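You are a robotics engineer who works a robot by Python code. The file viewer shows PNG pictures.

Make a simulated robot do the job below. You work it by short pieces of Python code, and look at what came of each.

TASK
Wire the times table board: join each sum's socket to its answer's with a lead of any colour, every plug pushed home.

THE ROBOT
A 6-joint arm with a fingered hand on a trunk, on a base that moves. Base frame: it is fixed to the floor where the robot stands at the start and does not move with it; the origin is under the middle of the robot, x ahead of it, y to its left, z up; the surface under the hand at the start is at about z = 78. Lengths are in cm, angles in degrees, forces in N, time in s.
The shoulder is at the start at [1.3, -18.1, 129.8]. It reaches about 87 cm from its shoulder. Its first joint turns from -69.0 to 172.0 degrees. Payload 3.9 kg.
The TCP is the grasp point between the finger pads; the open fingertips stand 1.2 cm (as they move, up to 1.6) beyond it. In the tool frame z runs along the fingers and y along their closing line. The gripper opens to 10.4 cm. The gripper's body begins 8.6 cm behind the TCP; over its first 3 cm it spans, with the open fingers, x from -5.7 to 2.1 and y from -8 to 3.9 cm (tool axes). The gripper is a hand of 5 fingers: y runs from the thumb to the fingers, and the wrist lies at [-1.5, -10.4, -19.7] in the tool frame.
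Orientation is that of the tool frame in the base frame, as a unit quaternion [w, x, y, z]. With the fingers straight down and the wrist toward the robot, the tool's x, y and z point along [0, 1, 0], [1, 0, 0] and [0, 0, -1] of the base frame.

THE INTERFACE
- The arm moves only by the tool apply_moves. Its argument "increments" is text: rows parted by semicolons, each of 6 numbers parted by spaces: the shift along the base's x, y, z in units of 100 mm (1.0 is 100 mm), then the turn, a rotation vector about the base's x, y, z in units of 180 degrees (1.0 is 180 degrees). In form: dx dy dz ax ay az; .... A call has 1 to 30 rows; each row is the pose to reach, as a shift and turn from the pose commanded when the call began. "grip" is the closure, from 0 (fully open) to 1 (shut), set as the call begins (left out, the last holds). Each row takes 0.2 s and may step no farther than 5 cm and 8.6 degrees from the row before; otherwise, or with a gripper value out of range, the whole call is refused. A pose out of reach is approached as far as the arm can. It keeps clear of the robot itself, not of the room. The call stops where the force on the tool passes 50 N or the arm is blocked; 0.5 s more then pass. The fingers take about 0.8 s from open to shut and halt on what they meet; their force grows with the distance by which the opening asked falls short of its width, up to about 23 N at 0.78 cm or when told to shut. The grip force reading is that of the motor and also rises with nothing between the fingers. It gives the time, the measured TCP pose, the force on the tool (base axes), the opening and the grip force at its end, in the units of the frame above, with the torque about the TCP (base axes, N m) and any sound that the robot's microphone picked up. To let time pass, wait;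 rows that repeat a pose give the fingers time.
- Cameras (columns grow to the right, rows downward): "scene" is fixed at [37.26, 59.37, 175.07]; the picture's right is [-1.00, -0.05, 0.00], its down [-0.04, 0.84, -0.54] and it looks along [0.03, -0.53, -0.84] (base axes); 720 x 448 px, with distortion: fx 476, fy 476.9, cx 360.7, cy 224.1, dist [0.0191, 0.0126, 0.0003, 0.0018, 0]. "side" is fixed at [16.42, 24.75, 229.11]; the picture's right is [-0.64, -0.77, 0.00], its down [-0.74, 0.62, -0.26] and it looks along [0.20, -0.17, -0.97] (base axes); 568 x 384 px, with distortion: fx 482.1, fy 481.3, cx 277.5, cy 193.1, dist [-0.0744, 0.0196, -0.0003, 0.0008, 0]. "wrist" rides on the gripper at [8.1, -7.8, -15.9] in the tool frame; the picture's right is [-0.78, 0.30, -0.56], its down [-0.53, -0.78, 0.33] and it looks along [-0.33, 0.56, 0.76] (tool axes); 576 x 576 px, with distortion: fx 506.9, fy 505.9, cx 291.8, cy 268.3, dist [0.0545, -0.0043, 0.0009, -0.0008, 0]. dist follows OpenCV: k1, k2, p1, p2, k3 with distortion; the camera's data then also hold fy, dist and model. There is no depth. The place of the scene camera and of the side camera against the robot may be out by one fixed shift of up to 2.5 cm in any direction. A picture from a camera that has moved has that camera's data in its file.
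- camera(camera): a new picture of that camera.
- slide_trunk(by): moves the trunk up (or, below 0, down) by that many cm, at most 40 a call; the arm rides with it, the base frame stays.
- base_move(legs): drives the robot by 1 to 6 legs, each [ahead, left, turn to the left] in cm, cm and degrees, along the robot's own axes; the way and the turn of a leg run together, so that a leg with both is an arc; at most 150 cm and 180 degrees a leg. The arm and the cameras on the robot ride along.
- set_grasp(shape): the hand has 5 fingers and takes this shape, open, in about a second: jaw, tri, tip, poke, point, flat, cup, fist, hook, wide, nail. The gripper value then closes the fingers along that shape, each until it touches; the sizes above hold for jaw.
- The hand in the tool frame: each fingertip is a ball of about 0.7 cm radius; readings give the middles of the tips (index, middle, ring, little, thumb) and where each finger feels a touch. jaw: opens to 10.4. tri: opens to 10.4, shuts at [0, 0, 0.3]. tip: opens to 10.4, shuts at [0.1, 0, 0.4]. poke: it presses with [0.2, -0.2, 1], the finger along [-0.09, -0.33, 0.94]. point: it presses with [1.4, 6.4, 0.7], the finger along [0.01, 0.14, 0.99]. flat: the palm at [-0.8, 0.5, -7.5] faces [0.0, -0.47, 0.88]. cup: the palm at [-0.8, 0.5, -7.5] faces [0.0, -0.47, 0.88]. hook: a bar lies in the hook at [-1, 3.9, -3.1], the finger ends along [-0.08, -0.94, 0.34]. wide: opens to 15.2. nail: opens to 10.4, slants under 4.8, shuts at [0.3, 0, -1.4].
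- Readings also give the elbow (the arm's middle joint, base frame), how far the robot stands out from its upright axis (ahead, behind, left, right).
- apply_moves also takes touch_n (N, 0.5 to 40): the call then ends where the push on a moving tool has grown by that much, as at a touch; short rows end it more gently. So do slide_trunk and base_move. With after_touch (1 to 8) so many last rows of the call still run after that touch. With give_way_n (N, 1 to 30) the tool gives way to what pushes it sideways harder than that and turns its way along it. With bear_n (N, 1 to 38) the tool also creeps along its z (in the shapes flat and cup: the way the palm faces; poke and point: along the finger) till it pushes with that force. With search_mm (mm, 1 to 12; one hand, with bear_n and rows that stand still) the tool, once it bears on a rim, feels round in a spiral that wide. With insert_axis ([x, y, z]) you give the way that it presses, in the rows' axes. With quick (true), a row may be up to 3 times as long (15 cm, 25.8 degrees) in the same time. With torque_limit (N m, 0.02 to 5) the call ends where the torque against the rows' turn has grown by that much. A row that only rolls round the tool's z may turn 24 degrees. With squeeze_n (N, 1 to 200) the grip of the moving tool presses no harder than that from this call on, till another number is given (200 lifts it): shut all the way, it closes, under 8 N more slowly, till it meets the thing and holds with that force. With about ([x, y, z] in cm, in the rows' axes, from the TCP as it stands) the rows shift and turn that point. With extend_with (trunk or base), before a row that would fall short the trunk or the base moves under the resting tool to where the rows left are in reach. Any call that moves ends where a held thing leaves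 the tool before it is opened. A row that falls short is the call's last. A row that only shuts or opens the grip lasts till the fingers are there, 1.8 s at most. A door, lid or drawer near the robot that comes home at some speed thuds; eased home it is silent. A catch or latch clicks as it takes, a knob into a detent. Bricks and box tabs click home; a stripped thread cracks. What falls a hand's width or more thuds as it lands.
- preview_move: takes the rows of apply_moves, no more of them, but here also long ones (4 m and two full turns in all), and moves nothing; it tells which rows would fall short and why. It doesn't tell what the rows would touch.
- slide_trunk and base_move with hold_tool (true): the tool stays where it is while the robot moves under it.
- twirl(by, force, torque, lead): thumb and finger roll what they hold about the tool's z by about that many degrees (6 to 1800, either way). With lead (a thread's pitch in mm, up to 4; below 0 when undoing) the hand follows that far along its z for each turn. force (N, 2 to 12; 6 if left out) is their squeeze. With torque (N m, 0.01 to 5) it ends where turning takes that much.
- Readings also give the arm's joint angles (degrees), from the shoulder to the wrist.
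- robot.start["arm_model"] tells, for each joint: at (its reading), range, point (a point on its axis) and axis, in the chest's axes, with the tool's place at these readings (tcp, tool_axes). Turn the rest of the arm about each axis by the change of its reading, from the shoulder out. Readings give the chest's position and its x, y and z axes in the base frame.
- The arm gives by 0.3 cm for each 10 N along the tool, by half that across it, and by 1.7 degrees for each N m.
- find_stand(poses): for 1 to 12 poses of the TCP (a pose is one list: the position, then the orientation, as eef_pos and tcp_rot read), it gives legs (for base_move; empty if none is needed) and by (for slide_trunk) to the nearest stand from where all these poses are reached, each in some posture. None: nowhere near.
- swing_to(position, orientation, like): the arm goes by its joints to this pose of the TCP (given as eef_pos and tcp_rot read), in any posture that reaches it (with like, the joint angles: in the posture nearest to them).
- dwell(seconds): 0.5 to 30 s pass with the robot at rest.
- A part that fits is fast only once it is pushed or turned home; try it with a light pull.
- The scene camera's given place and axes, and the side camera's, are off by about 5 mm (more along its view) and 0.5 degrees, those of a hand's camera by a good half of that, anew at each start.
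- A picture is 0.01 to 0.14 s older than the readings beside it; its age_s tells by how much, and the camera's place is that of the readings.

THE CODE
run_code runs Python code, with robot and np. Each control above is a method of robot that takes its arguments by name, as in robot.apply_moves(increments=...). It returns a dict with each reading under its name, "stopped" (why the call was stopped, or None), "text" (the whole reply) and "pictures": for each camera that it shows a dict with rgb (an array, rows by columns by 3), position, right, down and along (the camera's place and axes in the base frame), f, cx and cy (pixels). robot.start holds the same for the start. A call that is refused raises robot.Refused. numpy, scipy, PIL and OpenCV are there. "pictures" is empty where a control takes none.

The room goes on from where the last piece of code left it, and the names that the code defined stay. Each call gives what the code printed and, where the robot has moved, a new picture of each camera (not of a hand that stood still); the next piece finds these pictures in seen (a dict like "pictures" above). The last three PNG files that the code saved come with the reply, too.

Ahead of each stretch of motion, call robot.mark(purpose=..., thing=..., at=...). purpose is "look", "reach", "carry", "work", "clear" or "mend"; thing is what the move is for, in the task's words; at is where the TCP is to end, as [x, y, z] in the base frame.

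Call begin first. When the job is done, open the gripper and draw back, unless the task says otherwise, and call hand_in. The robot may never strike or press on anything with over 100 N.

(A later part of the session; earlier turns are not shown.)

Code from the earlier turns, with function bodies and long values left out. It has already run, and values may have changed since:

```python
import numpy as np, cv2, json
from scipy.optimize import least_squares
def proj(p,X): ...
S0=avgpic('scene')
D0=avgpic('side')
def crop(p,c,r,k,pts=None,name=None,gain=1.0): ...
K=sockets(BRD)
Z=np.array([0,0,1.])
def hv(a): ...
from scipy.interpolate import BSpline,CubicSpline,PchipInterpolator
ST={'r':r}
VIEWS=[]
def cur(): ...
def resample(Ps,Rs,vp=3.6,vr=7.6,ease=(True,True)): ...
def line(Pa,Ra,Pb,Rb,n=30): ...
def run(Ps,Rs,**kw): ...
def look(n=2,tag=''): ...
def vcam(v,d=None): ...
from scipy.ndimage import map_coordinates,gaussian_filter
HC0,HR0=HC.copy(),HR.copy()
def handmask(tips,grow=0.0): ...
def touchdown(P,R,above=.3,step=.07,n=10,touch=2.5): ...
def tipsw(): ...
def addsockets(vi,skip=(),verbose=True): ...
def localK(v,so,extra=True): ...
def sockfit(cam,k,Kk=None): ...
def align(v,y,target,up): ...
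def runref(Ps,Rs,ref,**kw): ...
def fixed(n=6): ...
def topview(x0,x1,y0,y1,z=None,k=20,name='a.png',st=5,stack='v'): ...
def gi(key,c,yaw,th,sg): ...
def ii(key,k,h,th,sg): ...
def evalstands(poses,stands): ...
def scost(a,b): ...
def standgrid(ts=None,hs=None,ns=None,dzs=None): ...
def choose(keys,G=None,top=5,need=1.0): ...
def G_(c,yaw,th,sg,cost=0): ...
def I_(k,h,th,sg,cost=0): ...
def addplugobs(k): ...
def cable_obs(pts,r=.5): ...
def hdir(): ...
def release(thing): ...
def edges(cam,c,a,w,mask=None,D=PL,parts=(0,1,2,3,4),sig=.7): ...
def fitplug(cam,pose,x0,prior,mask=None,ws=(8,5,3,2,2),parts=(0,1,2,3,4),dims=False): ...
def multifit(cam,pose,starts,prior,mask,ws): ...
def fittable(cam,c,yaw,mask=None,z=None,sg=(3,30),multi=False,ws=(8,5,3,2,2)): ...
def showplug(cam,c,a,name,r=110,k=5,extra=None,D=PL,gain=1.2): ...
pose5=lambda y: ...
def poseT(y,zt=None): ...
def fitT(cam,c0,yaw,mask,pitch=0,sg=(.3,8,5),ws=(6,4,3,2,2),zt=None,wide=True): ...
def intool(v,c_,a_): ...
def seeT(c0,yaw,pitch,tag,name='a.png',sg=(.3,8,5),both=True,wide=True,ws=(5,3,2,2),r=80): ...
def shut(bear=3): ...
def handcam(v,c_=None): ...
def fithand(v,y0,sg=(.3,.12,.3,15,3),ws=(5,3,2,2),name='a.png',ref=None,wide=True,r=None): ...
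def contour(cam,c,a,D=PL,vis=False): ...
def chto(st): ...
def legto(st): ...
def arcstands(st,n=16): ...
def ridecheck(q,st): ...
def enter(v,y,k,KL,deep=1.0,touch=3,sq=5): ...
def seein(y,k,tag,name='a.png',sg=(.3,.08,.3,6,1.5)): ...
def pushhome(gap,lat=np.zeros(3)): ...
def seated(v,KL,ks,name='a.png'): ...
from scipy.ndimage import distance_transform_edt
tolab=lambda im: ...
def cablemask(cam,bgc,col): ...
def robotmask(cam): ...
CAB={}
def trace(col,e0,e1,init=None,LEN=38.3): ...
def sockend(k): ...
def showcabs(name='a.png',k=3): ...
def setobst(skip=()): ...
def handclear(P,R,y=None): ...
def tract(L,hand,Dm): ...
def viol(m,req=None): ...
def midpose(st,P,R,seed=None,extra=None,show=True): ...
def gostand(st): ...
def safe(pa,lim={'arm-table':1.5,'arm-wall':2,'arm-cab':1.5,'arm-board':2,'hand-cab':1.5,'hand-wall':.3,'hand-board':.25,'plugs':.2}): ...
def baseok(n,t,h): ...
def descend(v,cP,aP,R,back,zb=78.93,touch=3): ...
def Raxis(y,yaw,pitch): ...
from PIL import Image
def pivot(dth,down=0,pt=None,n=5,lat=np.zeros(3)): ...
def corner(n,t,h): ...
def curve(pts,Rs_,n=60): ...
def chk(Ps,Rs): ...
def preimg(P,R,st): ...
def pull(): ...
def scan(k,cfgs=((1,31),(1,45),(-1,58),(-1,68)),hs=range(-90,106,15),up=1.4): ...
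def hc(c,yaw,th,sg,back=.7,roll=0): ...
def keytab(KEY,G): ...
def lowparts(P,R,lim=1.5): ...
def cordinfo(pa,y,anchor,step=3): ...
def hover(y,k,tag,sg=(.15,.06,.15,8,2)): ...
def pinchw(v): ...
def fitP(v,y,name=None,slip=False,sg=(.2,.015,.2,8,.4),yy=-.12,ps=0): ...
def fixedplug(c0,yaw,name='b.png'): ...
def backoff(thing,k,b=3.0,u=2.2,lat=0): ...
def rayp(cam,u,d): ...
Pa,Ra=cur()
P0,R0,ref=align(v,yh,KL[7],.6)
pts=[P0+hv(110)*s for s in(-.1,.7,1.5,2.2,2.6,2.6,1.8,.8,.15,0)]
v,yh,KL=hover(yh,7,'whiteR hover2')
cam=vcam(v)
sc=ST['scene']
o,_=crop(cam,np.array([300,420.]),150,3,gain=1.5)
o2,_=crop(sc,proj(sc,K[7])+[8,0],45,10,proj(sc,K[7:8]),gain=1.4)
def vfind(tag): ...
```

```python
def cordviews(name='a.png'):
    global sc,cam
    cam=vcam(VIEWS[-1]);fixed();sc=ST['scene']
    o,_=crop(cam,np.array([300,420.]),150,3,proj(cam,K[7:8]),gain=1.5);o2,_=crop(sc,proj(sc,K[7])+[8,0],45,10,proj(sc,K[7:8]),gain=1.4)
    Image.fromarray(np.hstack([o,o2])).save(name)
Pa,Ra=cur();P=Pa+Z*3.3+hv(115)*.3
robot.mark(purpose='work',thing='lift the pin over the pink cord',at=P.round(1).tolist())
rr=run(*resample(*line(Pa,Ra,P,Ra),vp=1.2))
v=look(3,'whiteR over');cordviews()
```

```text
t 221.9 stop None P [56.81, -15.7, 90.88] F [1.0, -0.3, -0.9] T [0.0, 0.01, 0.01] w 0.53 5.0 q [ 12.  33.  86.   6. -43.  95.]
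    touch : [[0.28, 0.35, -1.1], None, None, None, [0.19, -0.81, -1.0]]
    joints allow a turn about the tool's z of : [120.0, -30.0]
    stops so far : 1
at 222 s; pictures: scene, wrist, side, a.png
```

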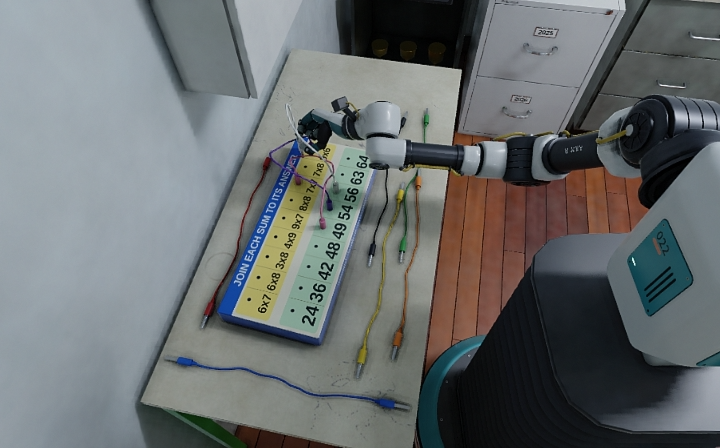

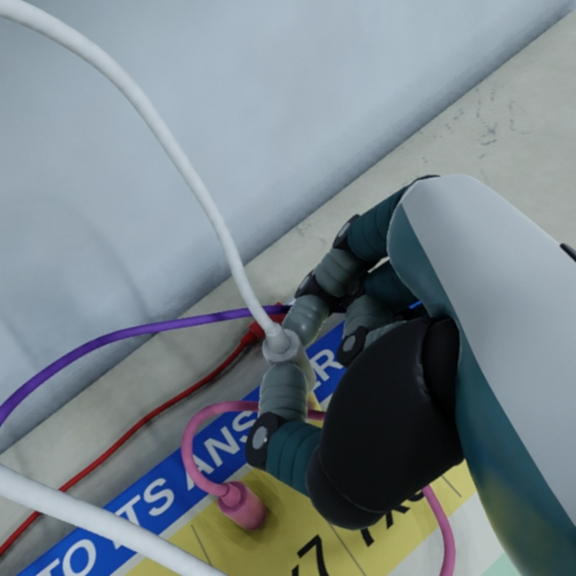

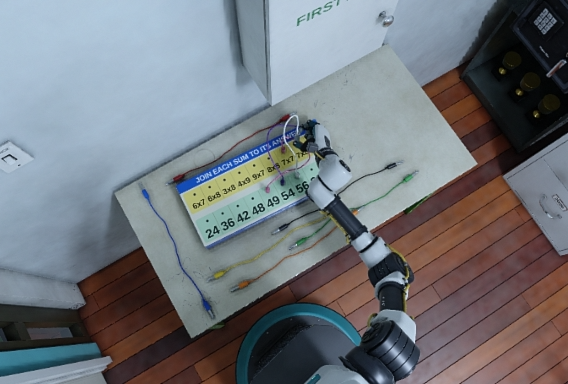

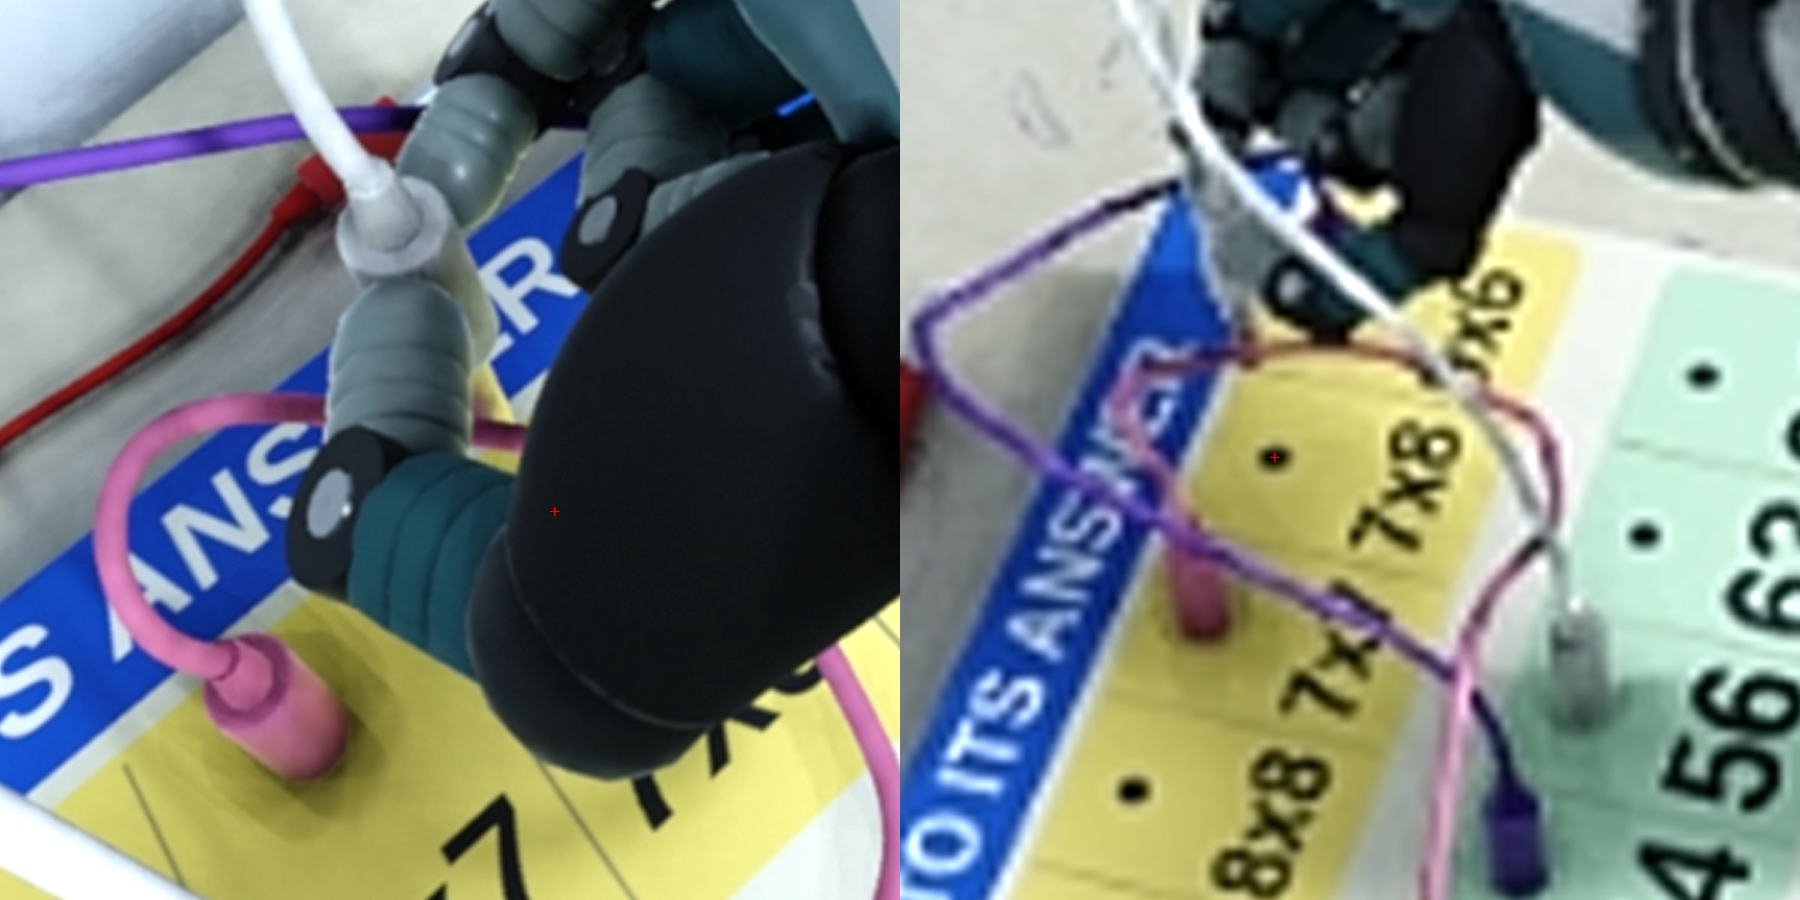

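```python
Pa,Ra=cur();P=Pa+Z*3.0-hv(115)*.2
robot.mark(purpose='work',thing='lift the pin over the pink cord',at=P.round(1).tolist())
rr=run(*resample(*line(Pa,Ra,P,Ra),vp=1.3))
v=look(3,'whiteR over2');cordviews()
trace('pink',sockend(6),sockend(13));print((CAB['pink'][2:40:2]-K[7]).round(1).tolist())
```

```text
t 223.3 stop None P [56.81, -15.98, 93.86] F [0.1, 0.0, -0.8] T [-0.03, 0.03, -0.04] w 0.53 5.2 q [ 13.  36.  90.   8. -47.  96.]
    touch : [[0.3, 0.44, -1.12], None, None, None, [0.17, -0.94, -0.99]]
    joints allow a turn about the tool's z of : [130.0, -40.0]
    stops so far : 1
pink cost 38 top [49.7 -3.7 90.4]
[[1.4, 5.1, 4.4], [2.0, 5.0, 5.9], [2.4, 4.6, 6.9], [2.5, 3.8, 7.1], [1.9, 2.5, 6.4], [0.8, 1.1, 5.3], [-0.6, 0.1, 4.2], [-2.1, -0.2, 3.3], [-3.6, 0.1, 3.0], [-5.0, 1.0, 2.9], [-6.1, 2.2, 3.2], [-6.7, 3.5, 3.8], [-7.0, 5.0, 4.5], [-7.0, 6.6, 5.3], [-6.8, 8.2, 6.1], [-6.6, 9.8, 6.7], [-6.3, 11.4, 7.2], [-6.1, 13.0, 7.2], [-5.9, 14.5, 6.7]]
at 223 s; pictures: scene, wrist, side, a.png
```

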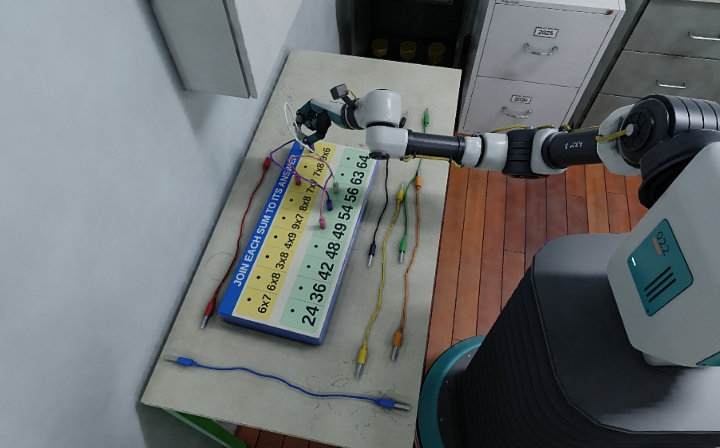

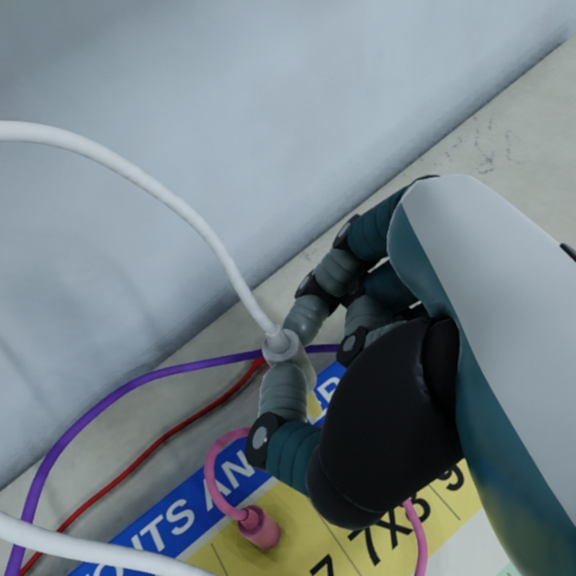

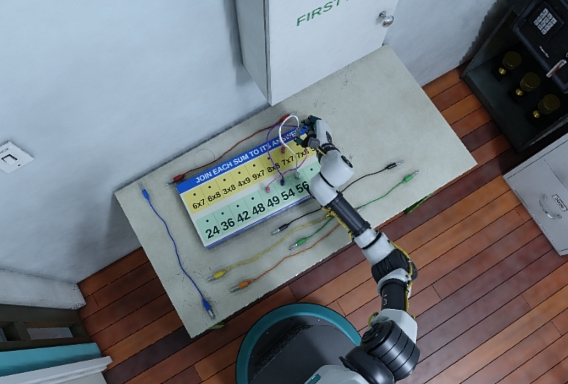

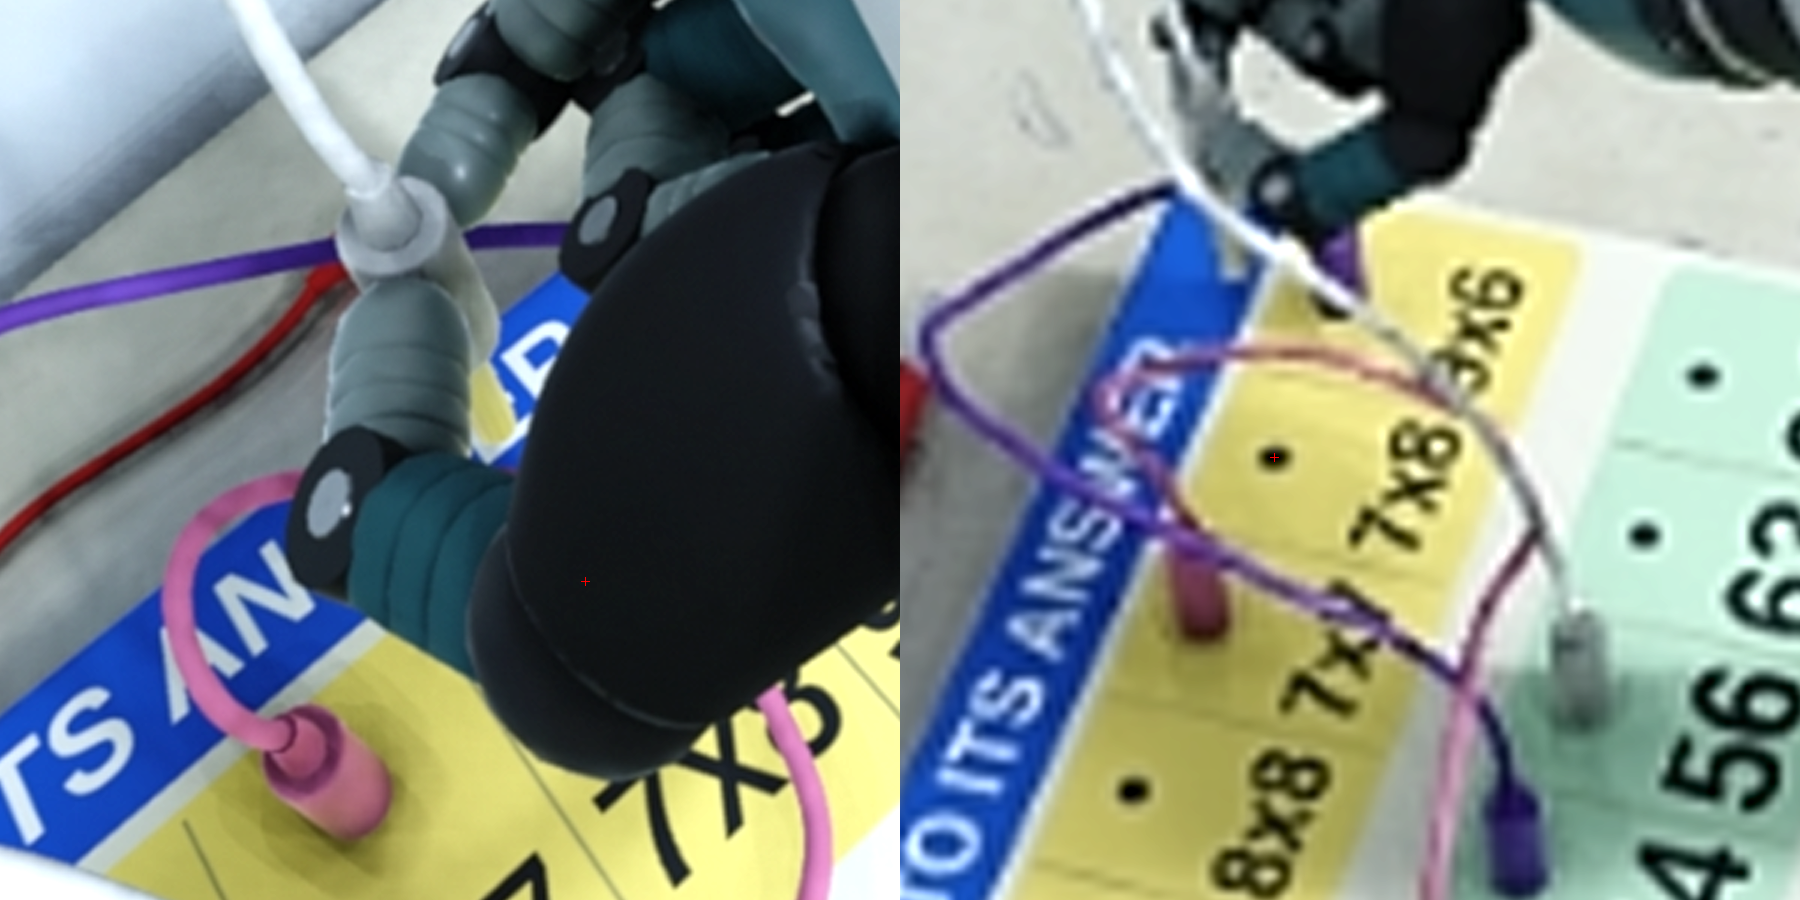

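```python
def trace3(col,e0,e1,views,LEN=38.3,w=.35):
    cams=[ST['scene'],ST['side']];dts=[]
    for cam,bgc in zip(cams,(S0,D0)):
        rm=robotmask(cam);dt=distance_transform_edt(~(cablemask(cam,bgc,col)&~rm));dt[rm]=np.minimum(dt[rm],1.5);dts.append(gaussian_filter(dt,.7))
    C0=CAB[col];nc=13;kn=np.r_[[0]*3,np.linspace(0,1,nc-2),[1]*3];B=BSpline.design_matrix(np.linspace(0,1,45),kn,3).toarray();B2=BSpline.design_matrix(np.linspace(0,1,400),kn,3).toarray()
    X0=np.linalg.lstsq(B,C0,rcond=None)[0]
    def f_(x_):
        X=np.r_[X0[:2],x_.reshape(-1,3),X0[-2:]];C=B@X;r_=[]
        for cam,dt in zip(cams,dts):
            u=proj(cam,C);d=map_coordinates(dt,[u[:,1],u[:,0]],order=1,mode='nearest');r_.append(3*np.tanh(d/3))
        for cam,px in views:
            u=proj(cam,B2@X);r_.append(w*np.linalg.norm(u[:,None]-np.array(px,float),axis=-1).min(0)*3)
        return np.concatenate(r_+[(np.linalg.norm(np.diff(C,axis=0),axis=1)-LEN/44)*3,np.diff(C,2,axis=0).ravel()*3])
    f=least_squares(f_,X0[2:-2].ravel(),max_nfev=40,diff_step=1e-4);print('cost',f.cost);return B@np.r_[X0[:2],f.x.reshape(-1,3),X0[-2:]]
px=(np.array([(255,733),(195,670),(178,590),(205,520),(290,487),(772,700),(805,770),(816,860)])+.5)/3-.5+[150,270]
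C=trace3('pink',sockend(6),sockend(13),[(cam,px)]);print((C[2:26]-K[7]).round(1).tolist())
px1=(np.array([(190,662),(125,600),(112,520),(160,432),(240,408),(320,408),(490,430),(520,436),(830,655),(870,730),(888,830)])+.5)/3-.5+[150,270]
c1=vcam(vfind('whiteR over'));C1=trace3('pink',sockend(6),sockend(13),[(cam,px),(c1,px1)]);print((C1[2:26]-K[7]).round(1).tolist())
P0,R0,ref=align(v,yh,KL[7],.3)
for dx,dy in((0,-1),(0,-1.5),(.5,-1.5),(1,-1),(1,-1.5),(1.5,-.8),(-1,-2)):print(dx,dy,handclear(P0+[dx,dy,0],R0)[2:4])
```

```text
cost 33.064400426208536
[[1.1, 5.3, 4.3], [1.2, 5.4, 4.9], [1.3, 5.4, 5.5], [1.6, 5.3, 6.0], [2.1, 5.0, 6.4], [2.4, 4.5, 6.6], [2.7, 3.9, 6.7], [2.7, 3.3, 6.5], [2.4, 2.7, 6.2], [1.8, 2.0, 5.8], [1.1, 1.4, 5.2], [0.2, 0.9, 4.7], [-0.6, 0.4, 4.3], [-1.5, 0.1, 3.9], [-2.4, -0.1, 3.6], [-3.2, -0.2, 3.3], [-4.0, -0.1, 3.0], [-4.6, 0.3, 2.8], [-5.2, 0.7, 2.7], [-5.7, 1.3, 2.6], [-6.1, 2.0, 2.7], [-6.5, 2.7, 2.9], [-6.7, 3.4, 3.2], [-6.8, 4.2, 3.6]]
cost 447.9695351076261
[[1.0, 5.2, 4.4], [1.0, 5.4, 5.1], [1.2, 5.4, 5.6], [1.7, 5.2, 5.9], [2.4, 4.9, 5.9], [3.0, 4.4, 5.7], [3.3, 3.8, 5.5], [3.2, 3.1, 5.3], [2.4, 2.3, 5.2], [1.4, 1.6, 5.2], [0.2, 1.0, 5.1], [-0.7, 0.5, 5.0], [-1.2, 0.2, 4.6], [-1.2, 0.1, 4.3], [-0.9, 0.1, 4.0], [-0.6, 0.2, 3.9], [-0.3, 0.1, 4.2], [-0.1, -0.0, 4.9], [-0.2, -0.1, 5.9], [-0.7, -0.2, 6.9], [-1.6, -0.1, 7.9], [-3.1, 0.2, 8.6], [-4.8, 0.7, 9.1], [-6.4, 1.4, 9.3]]
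0 -1 [2.7  0.45]
0 -1.5 [2.7  0.39]
0.5 -1.5 [ 2.7  -0.01]
1 -1 [ 2.7 -0.2]
1 -1.5 [ 2.7  -0.31]
1.5 -0.8 [ 2.7  -0.17]
-1 -2 [2.7 1. ]
at 223 s; pictures: none, as the robot has not moved
```

```python
off=np.array([.15,-.85,0]);Pa=ref[0]
pts=[Pa,P0+off+Z*4.5,P0+off+Z*2.5,P0+off+Z*.6,P0+off*.9+Z*.1,P0+off*.4,P0]
pa=resample(*curve(pts,R0),vp=1.0);chk(*pa)
robot.mark(purpose='carry',thing='white lead to the 7x8 socket',at=P0.round(1).tolist())
rr=runref(*pa,ref)
v,yh,KL=hover(yh,7,'whiteR hover3');cordviews()
```

```text
arm-table 12.8, arm-wall 28.9, arm-cab 16.1, arm-board 8.3, hand-table 5.3, hand-wall 16.0, hand-cab 11.3, hand-board 0.3, self 7.4, plugs 0.3, joint 53.5, -j6 35.6, elbow 77.7, det 18.3
hand [ 7.72 16.02  2.7   0.52 -0.65] q end [ 13.  31.  79.   4. -36.  94.]
t 225.8 stop None P [56.8, -16.1, 87.4] F [-0.2, 0.8, 2.5] T [-0.09, 0.04, -0.03] w 0.53 4.8 q [ 13.  30.  80.   4. -37.  94.]
    touch : [[0.29, 0.38, -1.09], None, None, None, [0.21, -0.89, -0.99]]
    joints allow a turn about the tool's z of : [110.0, -30.0]
    stops so far : 1
in hand [  0.15  -0.35  -1.05 141.04   0.85] (39, 0.51, 24.5) tip [-3.23 -0.28  1.68] pinch [ 0.27 -0.3  -1.3 ]
socket px off {}
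tip-socket [ 0.04 -0.11  0.5 ] [-0.   -0.01 -1.  ]
at 226 s; pictures: scene, wrist, side, b.png, a.png
```

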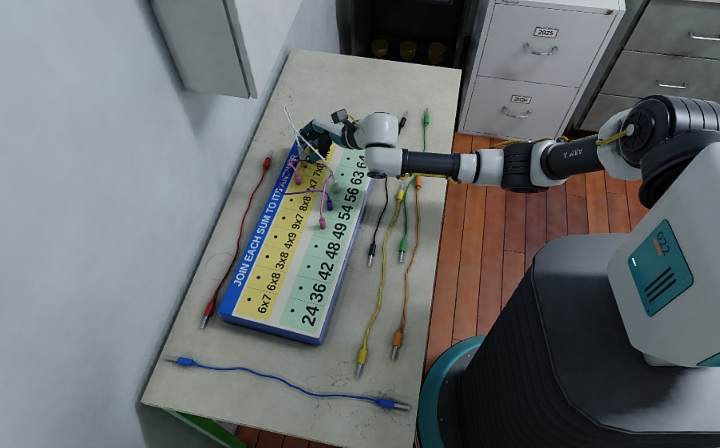

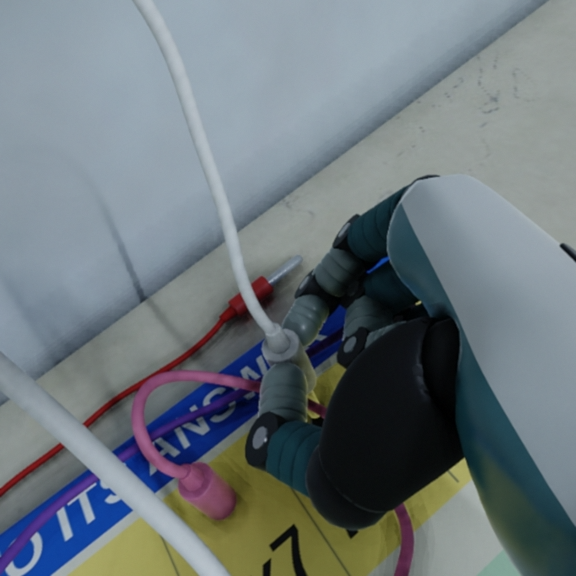

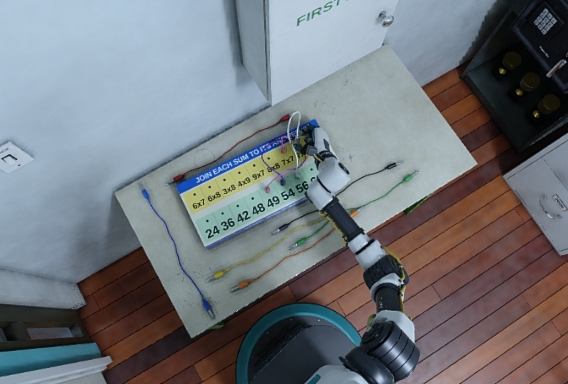

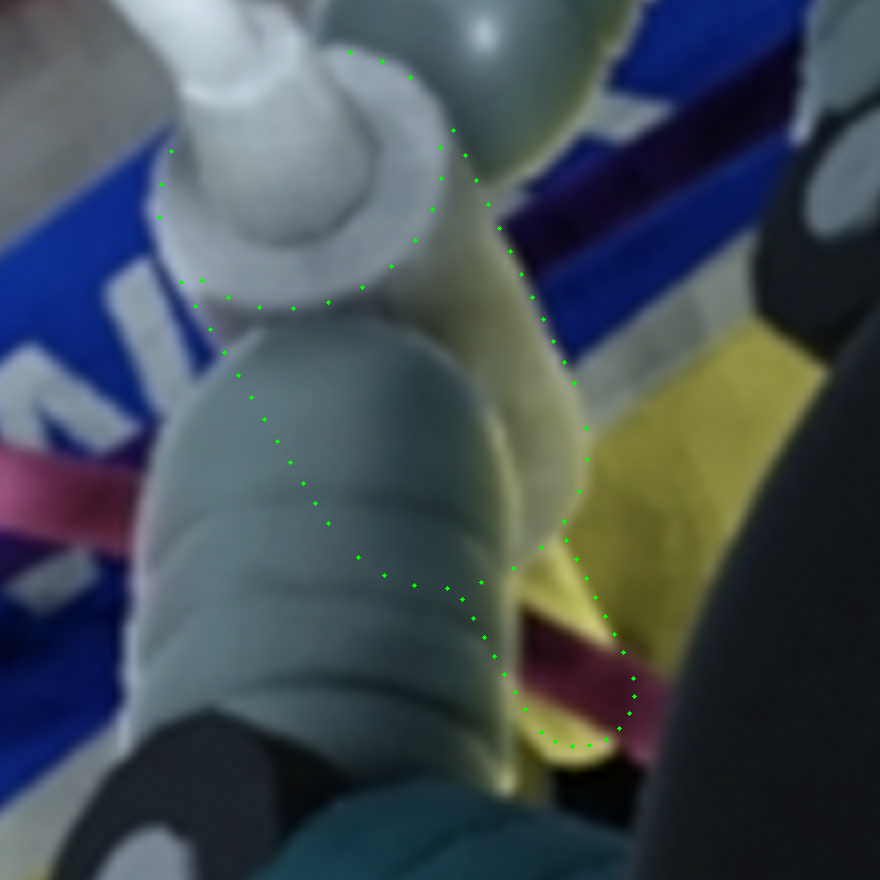

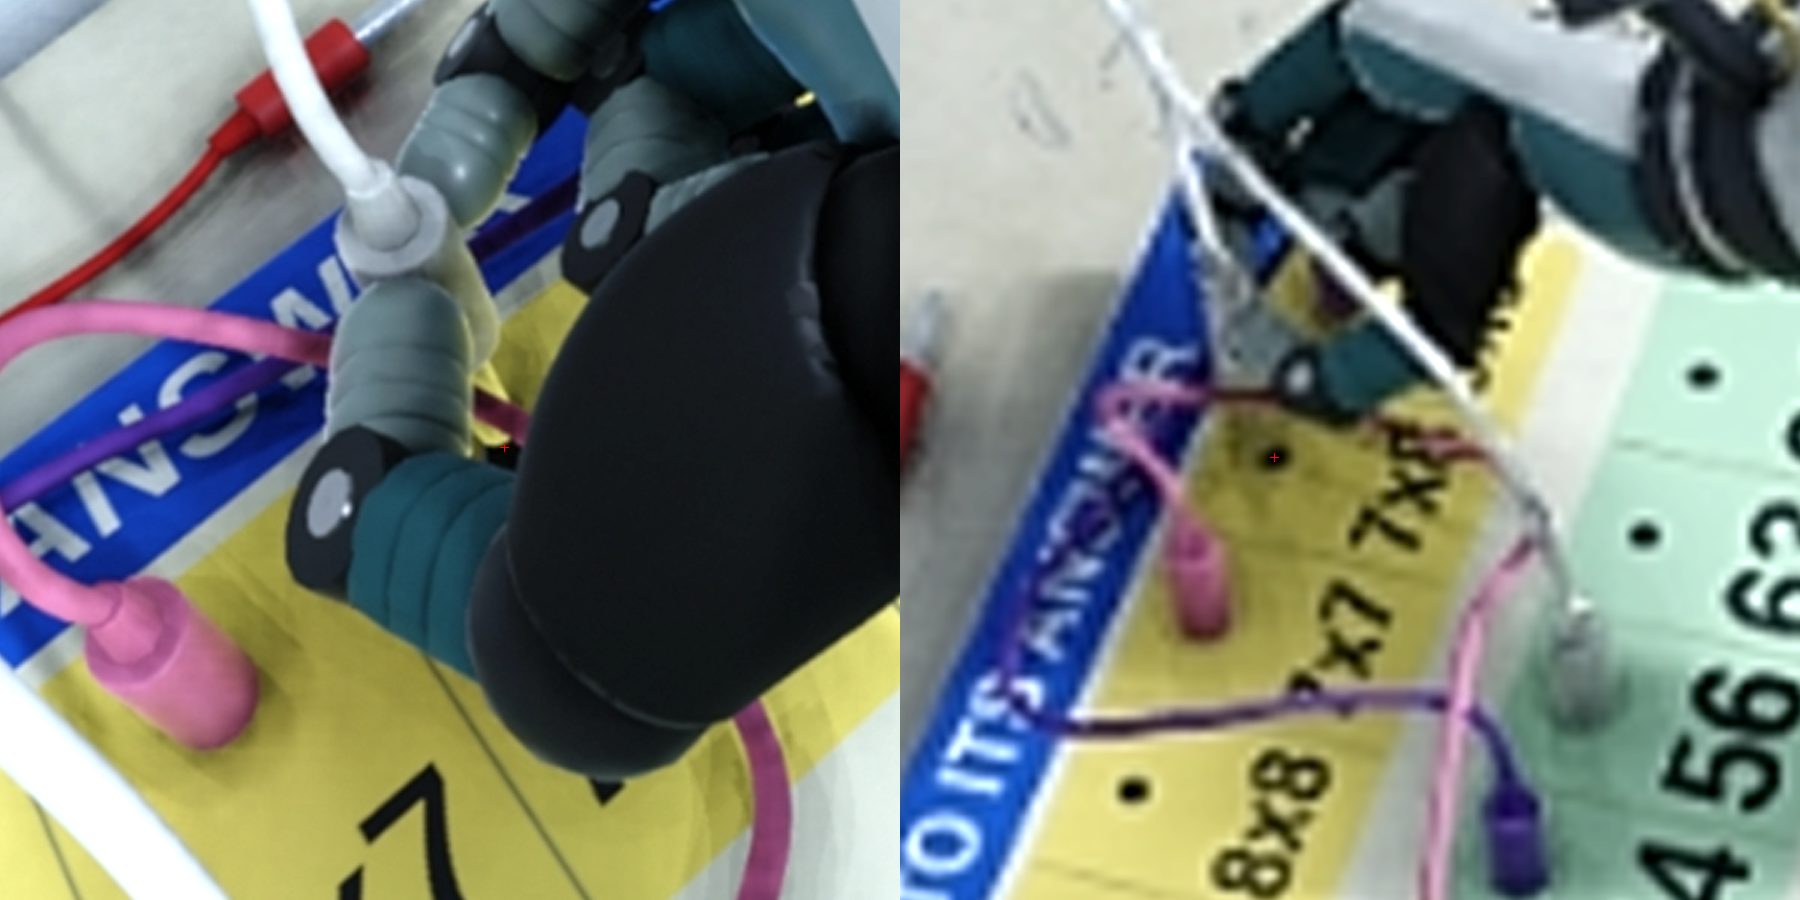

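```python
print('cam rel',cam['position']-K[7],'scene rel',sc['position']-K[7])
poly=np.array([(1105,405),(1150,396),(1200,395),(1250,398),(1280,402),(1380,428),(1440,445),(1485,458)],float);o2,(x0,y0,kk)=crop(sc,proj(sc,K[7])+[8,0],45,10)
poly=(poly-[900,0]+.5)/kk-.5+[x0,y0];pl=np.concatenate([np.linspace(a,b,60) for a,b in zip(poly[:-1],poly[1:])])
d=np.arange(14,26,.05)
for u in np.array([(100,315),(200,322),(320,348),(480,408),(500,420),(520,431)]):
    u=(u+.5)/3-.5+[150,270];X=rayp(cam,u,d);e=np.linalg.norm(proj(sc,X)[:,None]-pl,axis=-1).min(1);j=e.argmin()
    print(u.round(),(X[j]-K[7]).round(2),'d %.1f e %.2f'%(d[j],e[j]),'1px range',(X[e<1][[0,-1]]-K[7]).round(1).tolist() if (e<1).any() else None)
im=cam['rgb'].astype(float)
def prof(u,n,L=12):
    s=np.arange(-L,L+.01,.5);p=np.array(u)+np.outer(s,n);return s,np.array([map_coordinates(im[...,c],[p[:,1],p[:,0]],order=1) for c in range(3)]).T
import matplotlib;matplotlib.use('Agg');import matplotlib.pyplot as plt
fig,ax=plt.subplots(2,3,figsize=(15,7))
for a_,(u,n) in zip(ax.ravel(),(((183,375),(0,1)),((230,381),(-.2,.98)),((316,409),(-.45,.89)),((164,462),(-.6,.8)),((406,540),(1,0)),((141,430),(1,-.2)))):
    s,c=prof(u,np.array(n)/np.linalg.norm(n));[a_.plot(s,c[:,i],'rgb'[i]) for i in range(3)];a_.set_title(str(u));a_.grid()
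fig.savefig('a.png',dpi=80)
```

```text
cam rel [-9.14  3.99 20.88] scene rel [-17.8   74.47  91.7 ]
[183. 375.] [2.93 2.77 5.23] d 19.8 e 0.02 1px range [[2.5, 2.8, 5.7], [3.3, 2.7, 4.8]]
[216. 377.] [2.21 1.98 4.6 ] d 20.0 e 0.04 1px range [[1.9, 2.0, 5.0], [2.6, 1.9, 4.1]]
[256. 386.] [1.19 1.16 3.69] d 20.3 e 0.02 1px range [[0.9, 1.2, 4.1], [1.5, 1.1, 3.2]]
[310. 406.] [-0.46  0.26  2.41] d 20.8 e 0.04 1px range [[-0.7, 0.3, 2.9], [-0.3, 0.2, 2.0]]
[316. 410.] [-0.71  0.19  2.25] d 20.8 e 0.08 1px range [[-0.9, 0.3, 2.7], [-0.5, 0.1, 1.8]]
[323. 413.] [-0.94  0.11  2.06] d 20.9 e 0.07 1px range [[-1.1, 0.2, 2.5], [-0.7, 0.0, 1.6]]
Traceback (most recent call last):
  File "code142", line 12, in <module>
    import matplotlib;matplotlib.use('Agg');import matplotlib.pyplot as plt
    ^^^^^^^^^^^^^^^^^
ModuleNotFoundError: No module named 'matplotlib'
at 226 s; pictures: none, as the robot has not moved
```

```python
P,R=cur();Cc=HC0@R.T+P-K[7];Cn=C-K[7]
dd=np.linalg.norm(Cc[:,None]-Cn,axis=-1)-HR0[:,None]-.22
for i in np.argsort(dd.min(1))[:8]:print(i,Cc[i].round(1),HR0[i].round(1),'bottom %.1f'%(Cc[i,2]-HR0[i]),'gap %.1f'%dd[i].min(),Cn[dd[i].argmin()].round(1))
print('lowest',[(Cc[i].round(1).tolist(),round(float(Cc[i,2]-HR0[i]),1)) for i in np.argsort(Cc[:,2]-HR0)[:8]])
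trace('purple',sockend(8),sockend(14),init=[[58,-20,87],[61,-12,84],[61,-2,84],[56,0,86],[51,-3,89]]);print((CAB['purple'][::3]-K[7]).round(1).tolist())
ims=[]
for nm,(x0,x1,y0,y1) in(('scene',(250,380,100,230)),('side',(240,370,90,220))):
    ims.append(cv2.resize(np.clip(ST[nm]['rgb'][y0:y1,x0:x1]*1.25,0,255).astype(np.uint8),None,fx=6.5,fy=6.5,interpolation=cv2.INTER_CUBIC))
Image.fromarray(np.hstack(ims)).save('a.png')
Image.fromarray(cv2.resize(np.clip(cam['rgb'][250:576,0:460]*1.6,0,255).astype(np.uint8),None,fx=3,fy=3,interpolation=cv2.INTER_CUBIC)).save('b.png')
```

```text
30 [-0.9  1.2  5.3] 0.7 bottom 4.6 gap 0.4 [-0.6  0.4  4.3]
17 [-3.3 -2.1  4.8] 0.8 bottom 4.1 gap 1.5 [-3.2 -0.2  3.3]
15 [-1.6 -1.8  5.6] 0.8 bottom 4.8 gap 1.5 [-1.5  0.1  3.9]
19 [-4.7 -2.5  4.3] 0.7 bottom 3.6 gap 1.9 [-4.  -0.1  3. ]
27 [-2.4  2.9  5.8] 0.8 bottom 5.0 gap 2.3 [-0.6  0.4  4.3]
29 [ 0.8 -2.4  5.3] 0.7 bottom 4.6 gap 2.5 [-0.6  0.4  4.3]
20 [-4.3 -3.7  3.9] 0.8 bottom 3.1 gap 2.7 [-3.2 -0.2  3.3]
18 [-2.4 -3.8  4.4] 0.9 bottom 3.6 gap 2.7 [-2.4 -0.1  3.6]
lowest [([-4.3, -3.7, 3.9], 3.1), ([-2.4, -3.8, 4.4], 3.6), ([-4.7, -2.5, 4.3], 3.6), ([-3.3, -2.1, 4.8], 4.1), ([-5.7, -4.6, 5.4], 4.4), ([0.8, -2.4, 5.3], 4.6), ([-0.9, 1.2, 5.3], 4.6), ([1.1, -3.9, 5.5], 4.7)]
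purple cost 58 top [55.9 -2.2 95.4]
[[-1.1, -5.1, 2.7], [-0.2, -4.4, 4.6], [1.6, -2.7, 5.3], [2.8, -0.3, 5.2], [3.2, 2.4, 4.6], [3.3, 5.0, 4.7], [3.4, 7.1, 5.8], [3.4, 8.9, 7.8], [2.9, 10.8, 10.0], [1.8, 12.6, 11.8], [0.0, 13.7, 12.3], [-2.5, 14.0, 11.3], [-4.8, 13.6, 9.3], [-6.3, 13.0, 6.9], [-6.9, 12.4, 4.4]]
at 226 s; pictures: a.png, b.png
```

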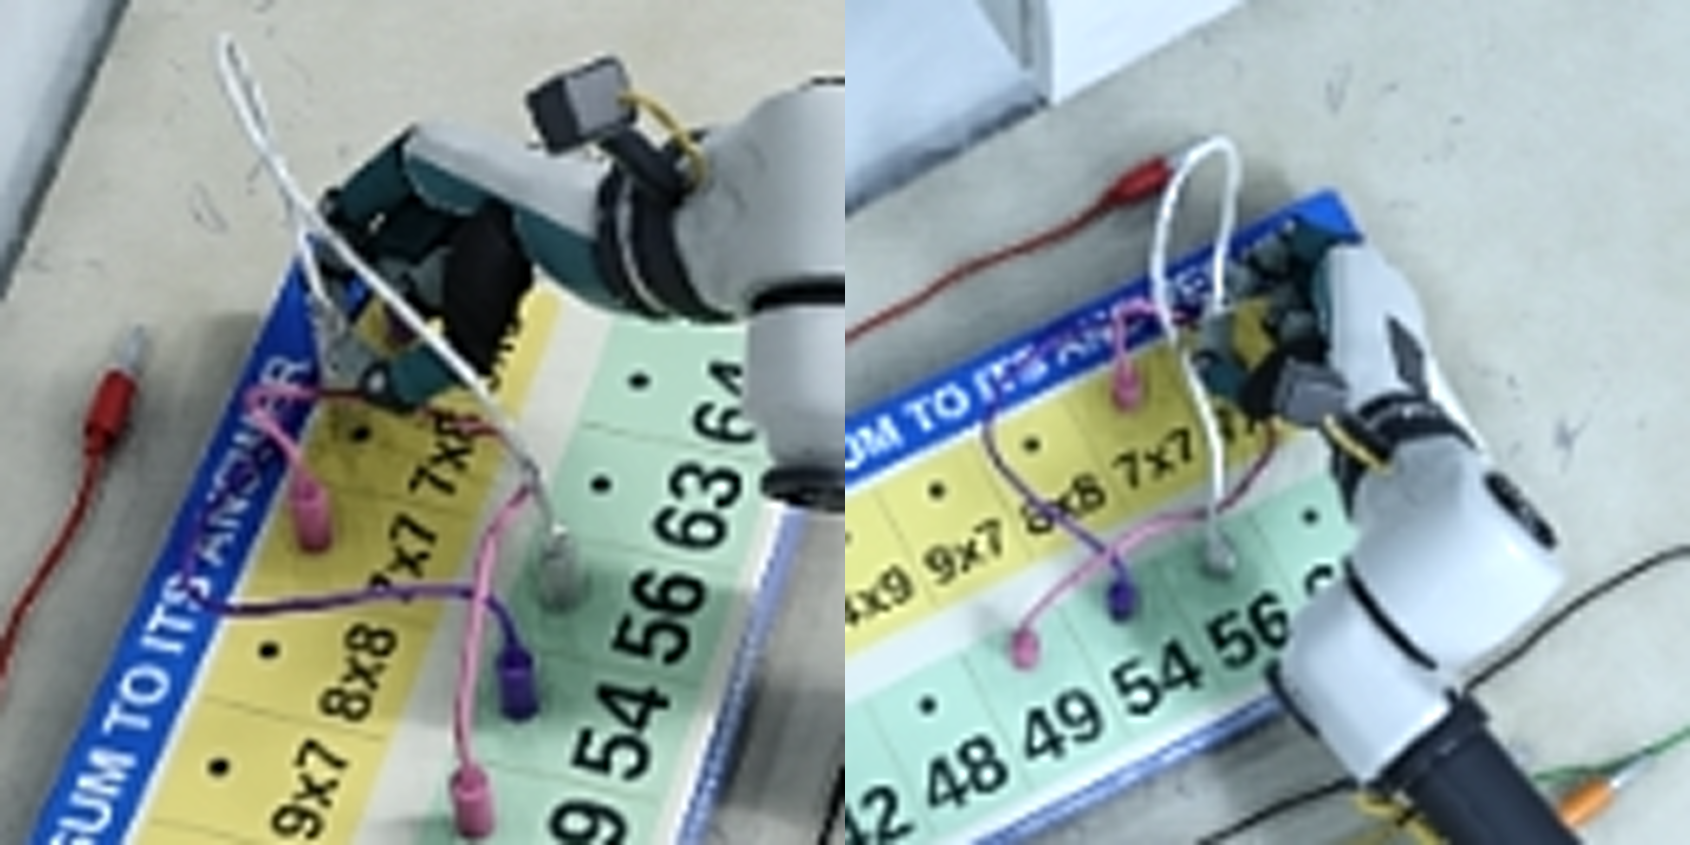

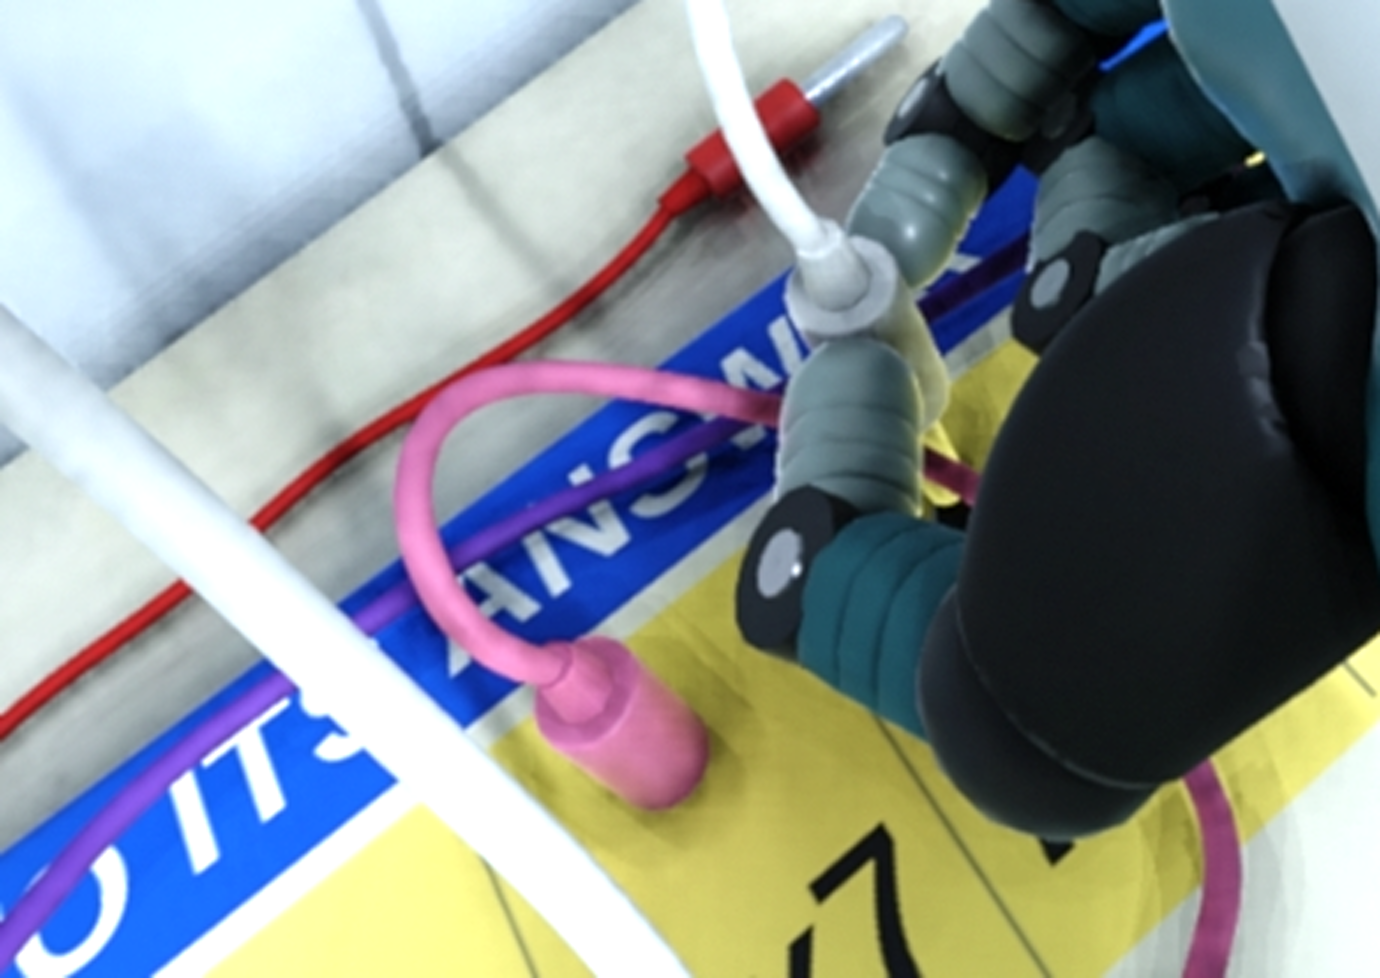

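```python
Pa,Ra=cur();P=Pa+[-.6,-1.5,-.05];print(handclear(P,Ra))
robot.mark(purpose='mend',thing='free the pink cord from under the white plug',at=P.round(1).tolist())
rr=run(*resample(*line(Pa,Ra,P,Ra),vp=.7),touch_n=6)
v=look(3,'whiteR aside');cordviews()
```

```text
[ 8.05 16.5   3.03  0.97  0.16]
t 227.4 stop None P [56.15, -17.35, 87.19] F [-2.8, 2.1, 3.2] T [-0.12, 0.06, -0.13] w 0.53 5.6 q [ 12.  33.  79.   6. -36.  94.]
    touch : [[0.26, 0.39, -1.08], None, None, None, [0.14, -0.91, -0.98]]
    joints allow a turn about the tool's z of : [110.0, -30.0]
    stops so far : 1
at 227 s; pictures: scene, wrist, side, a.png
```

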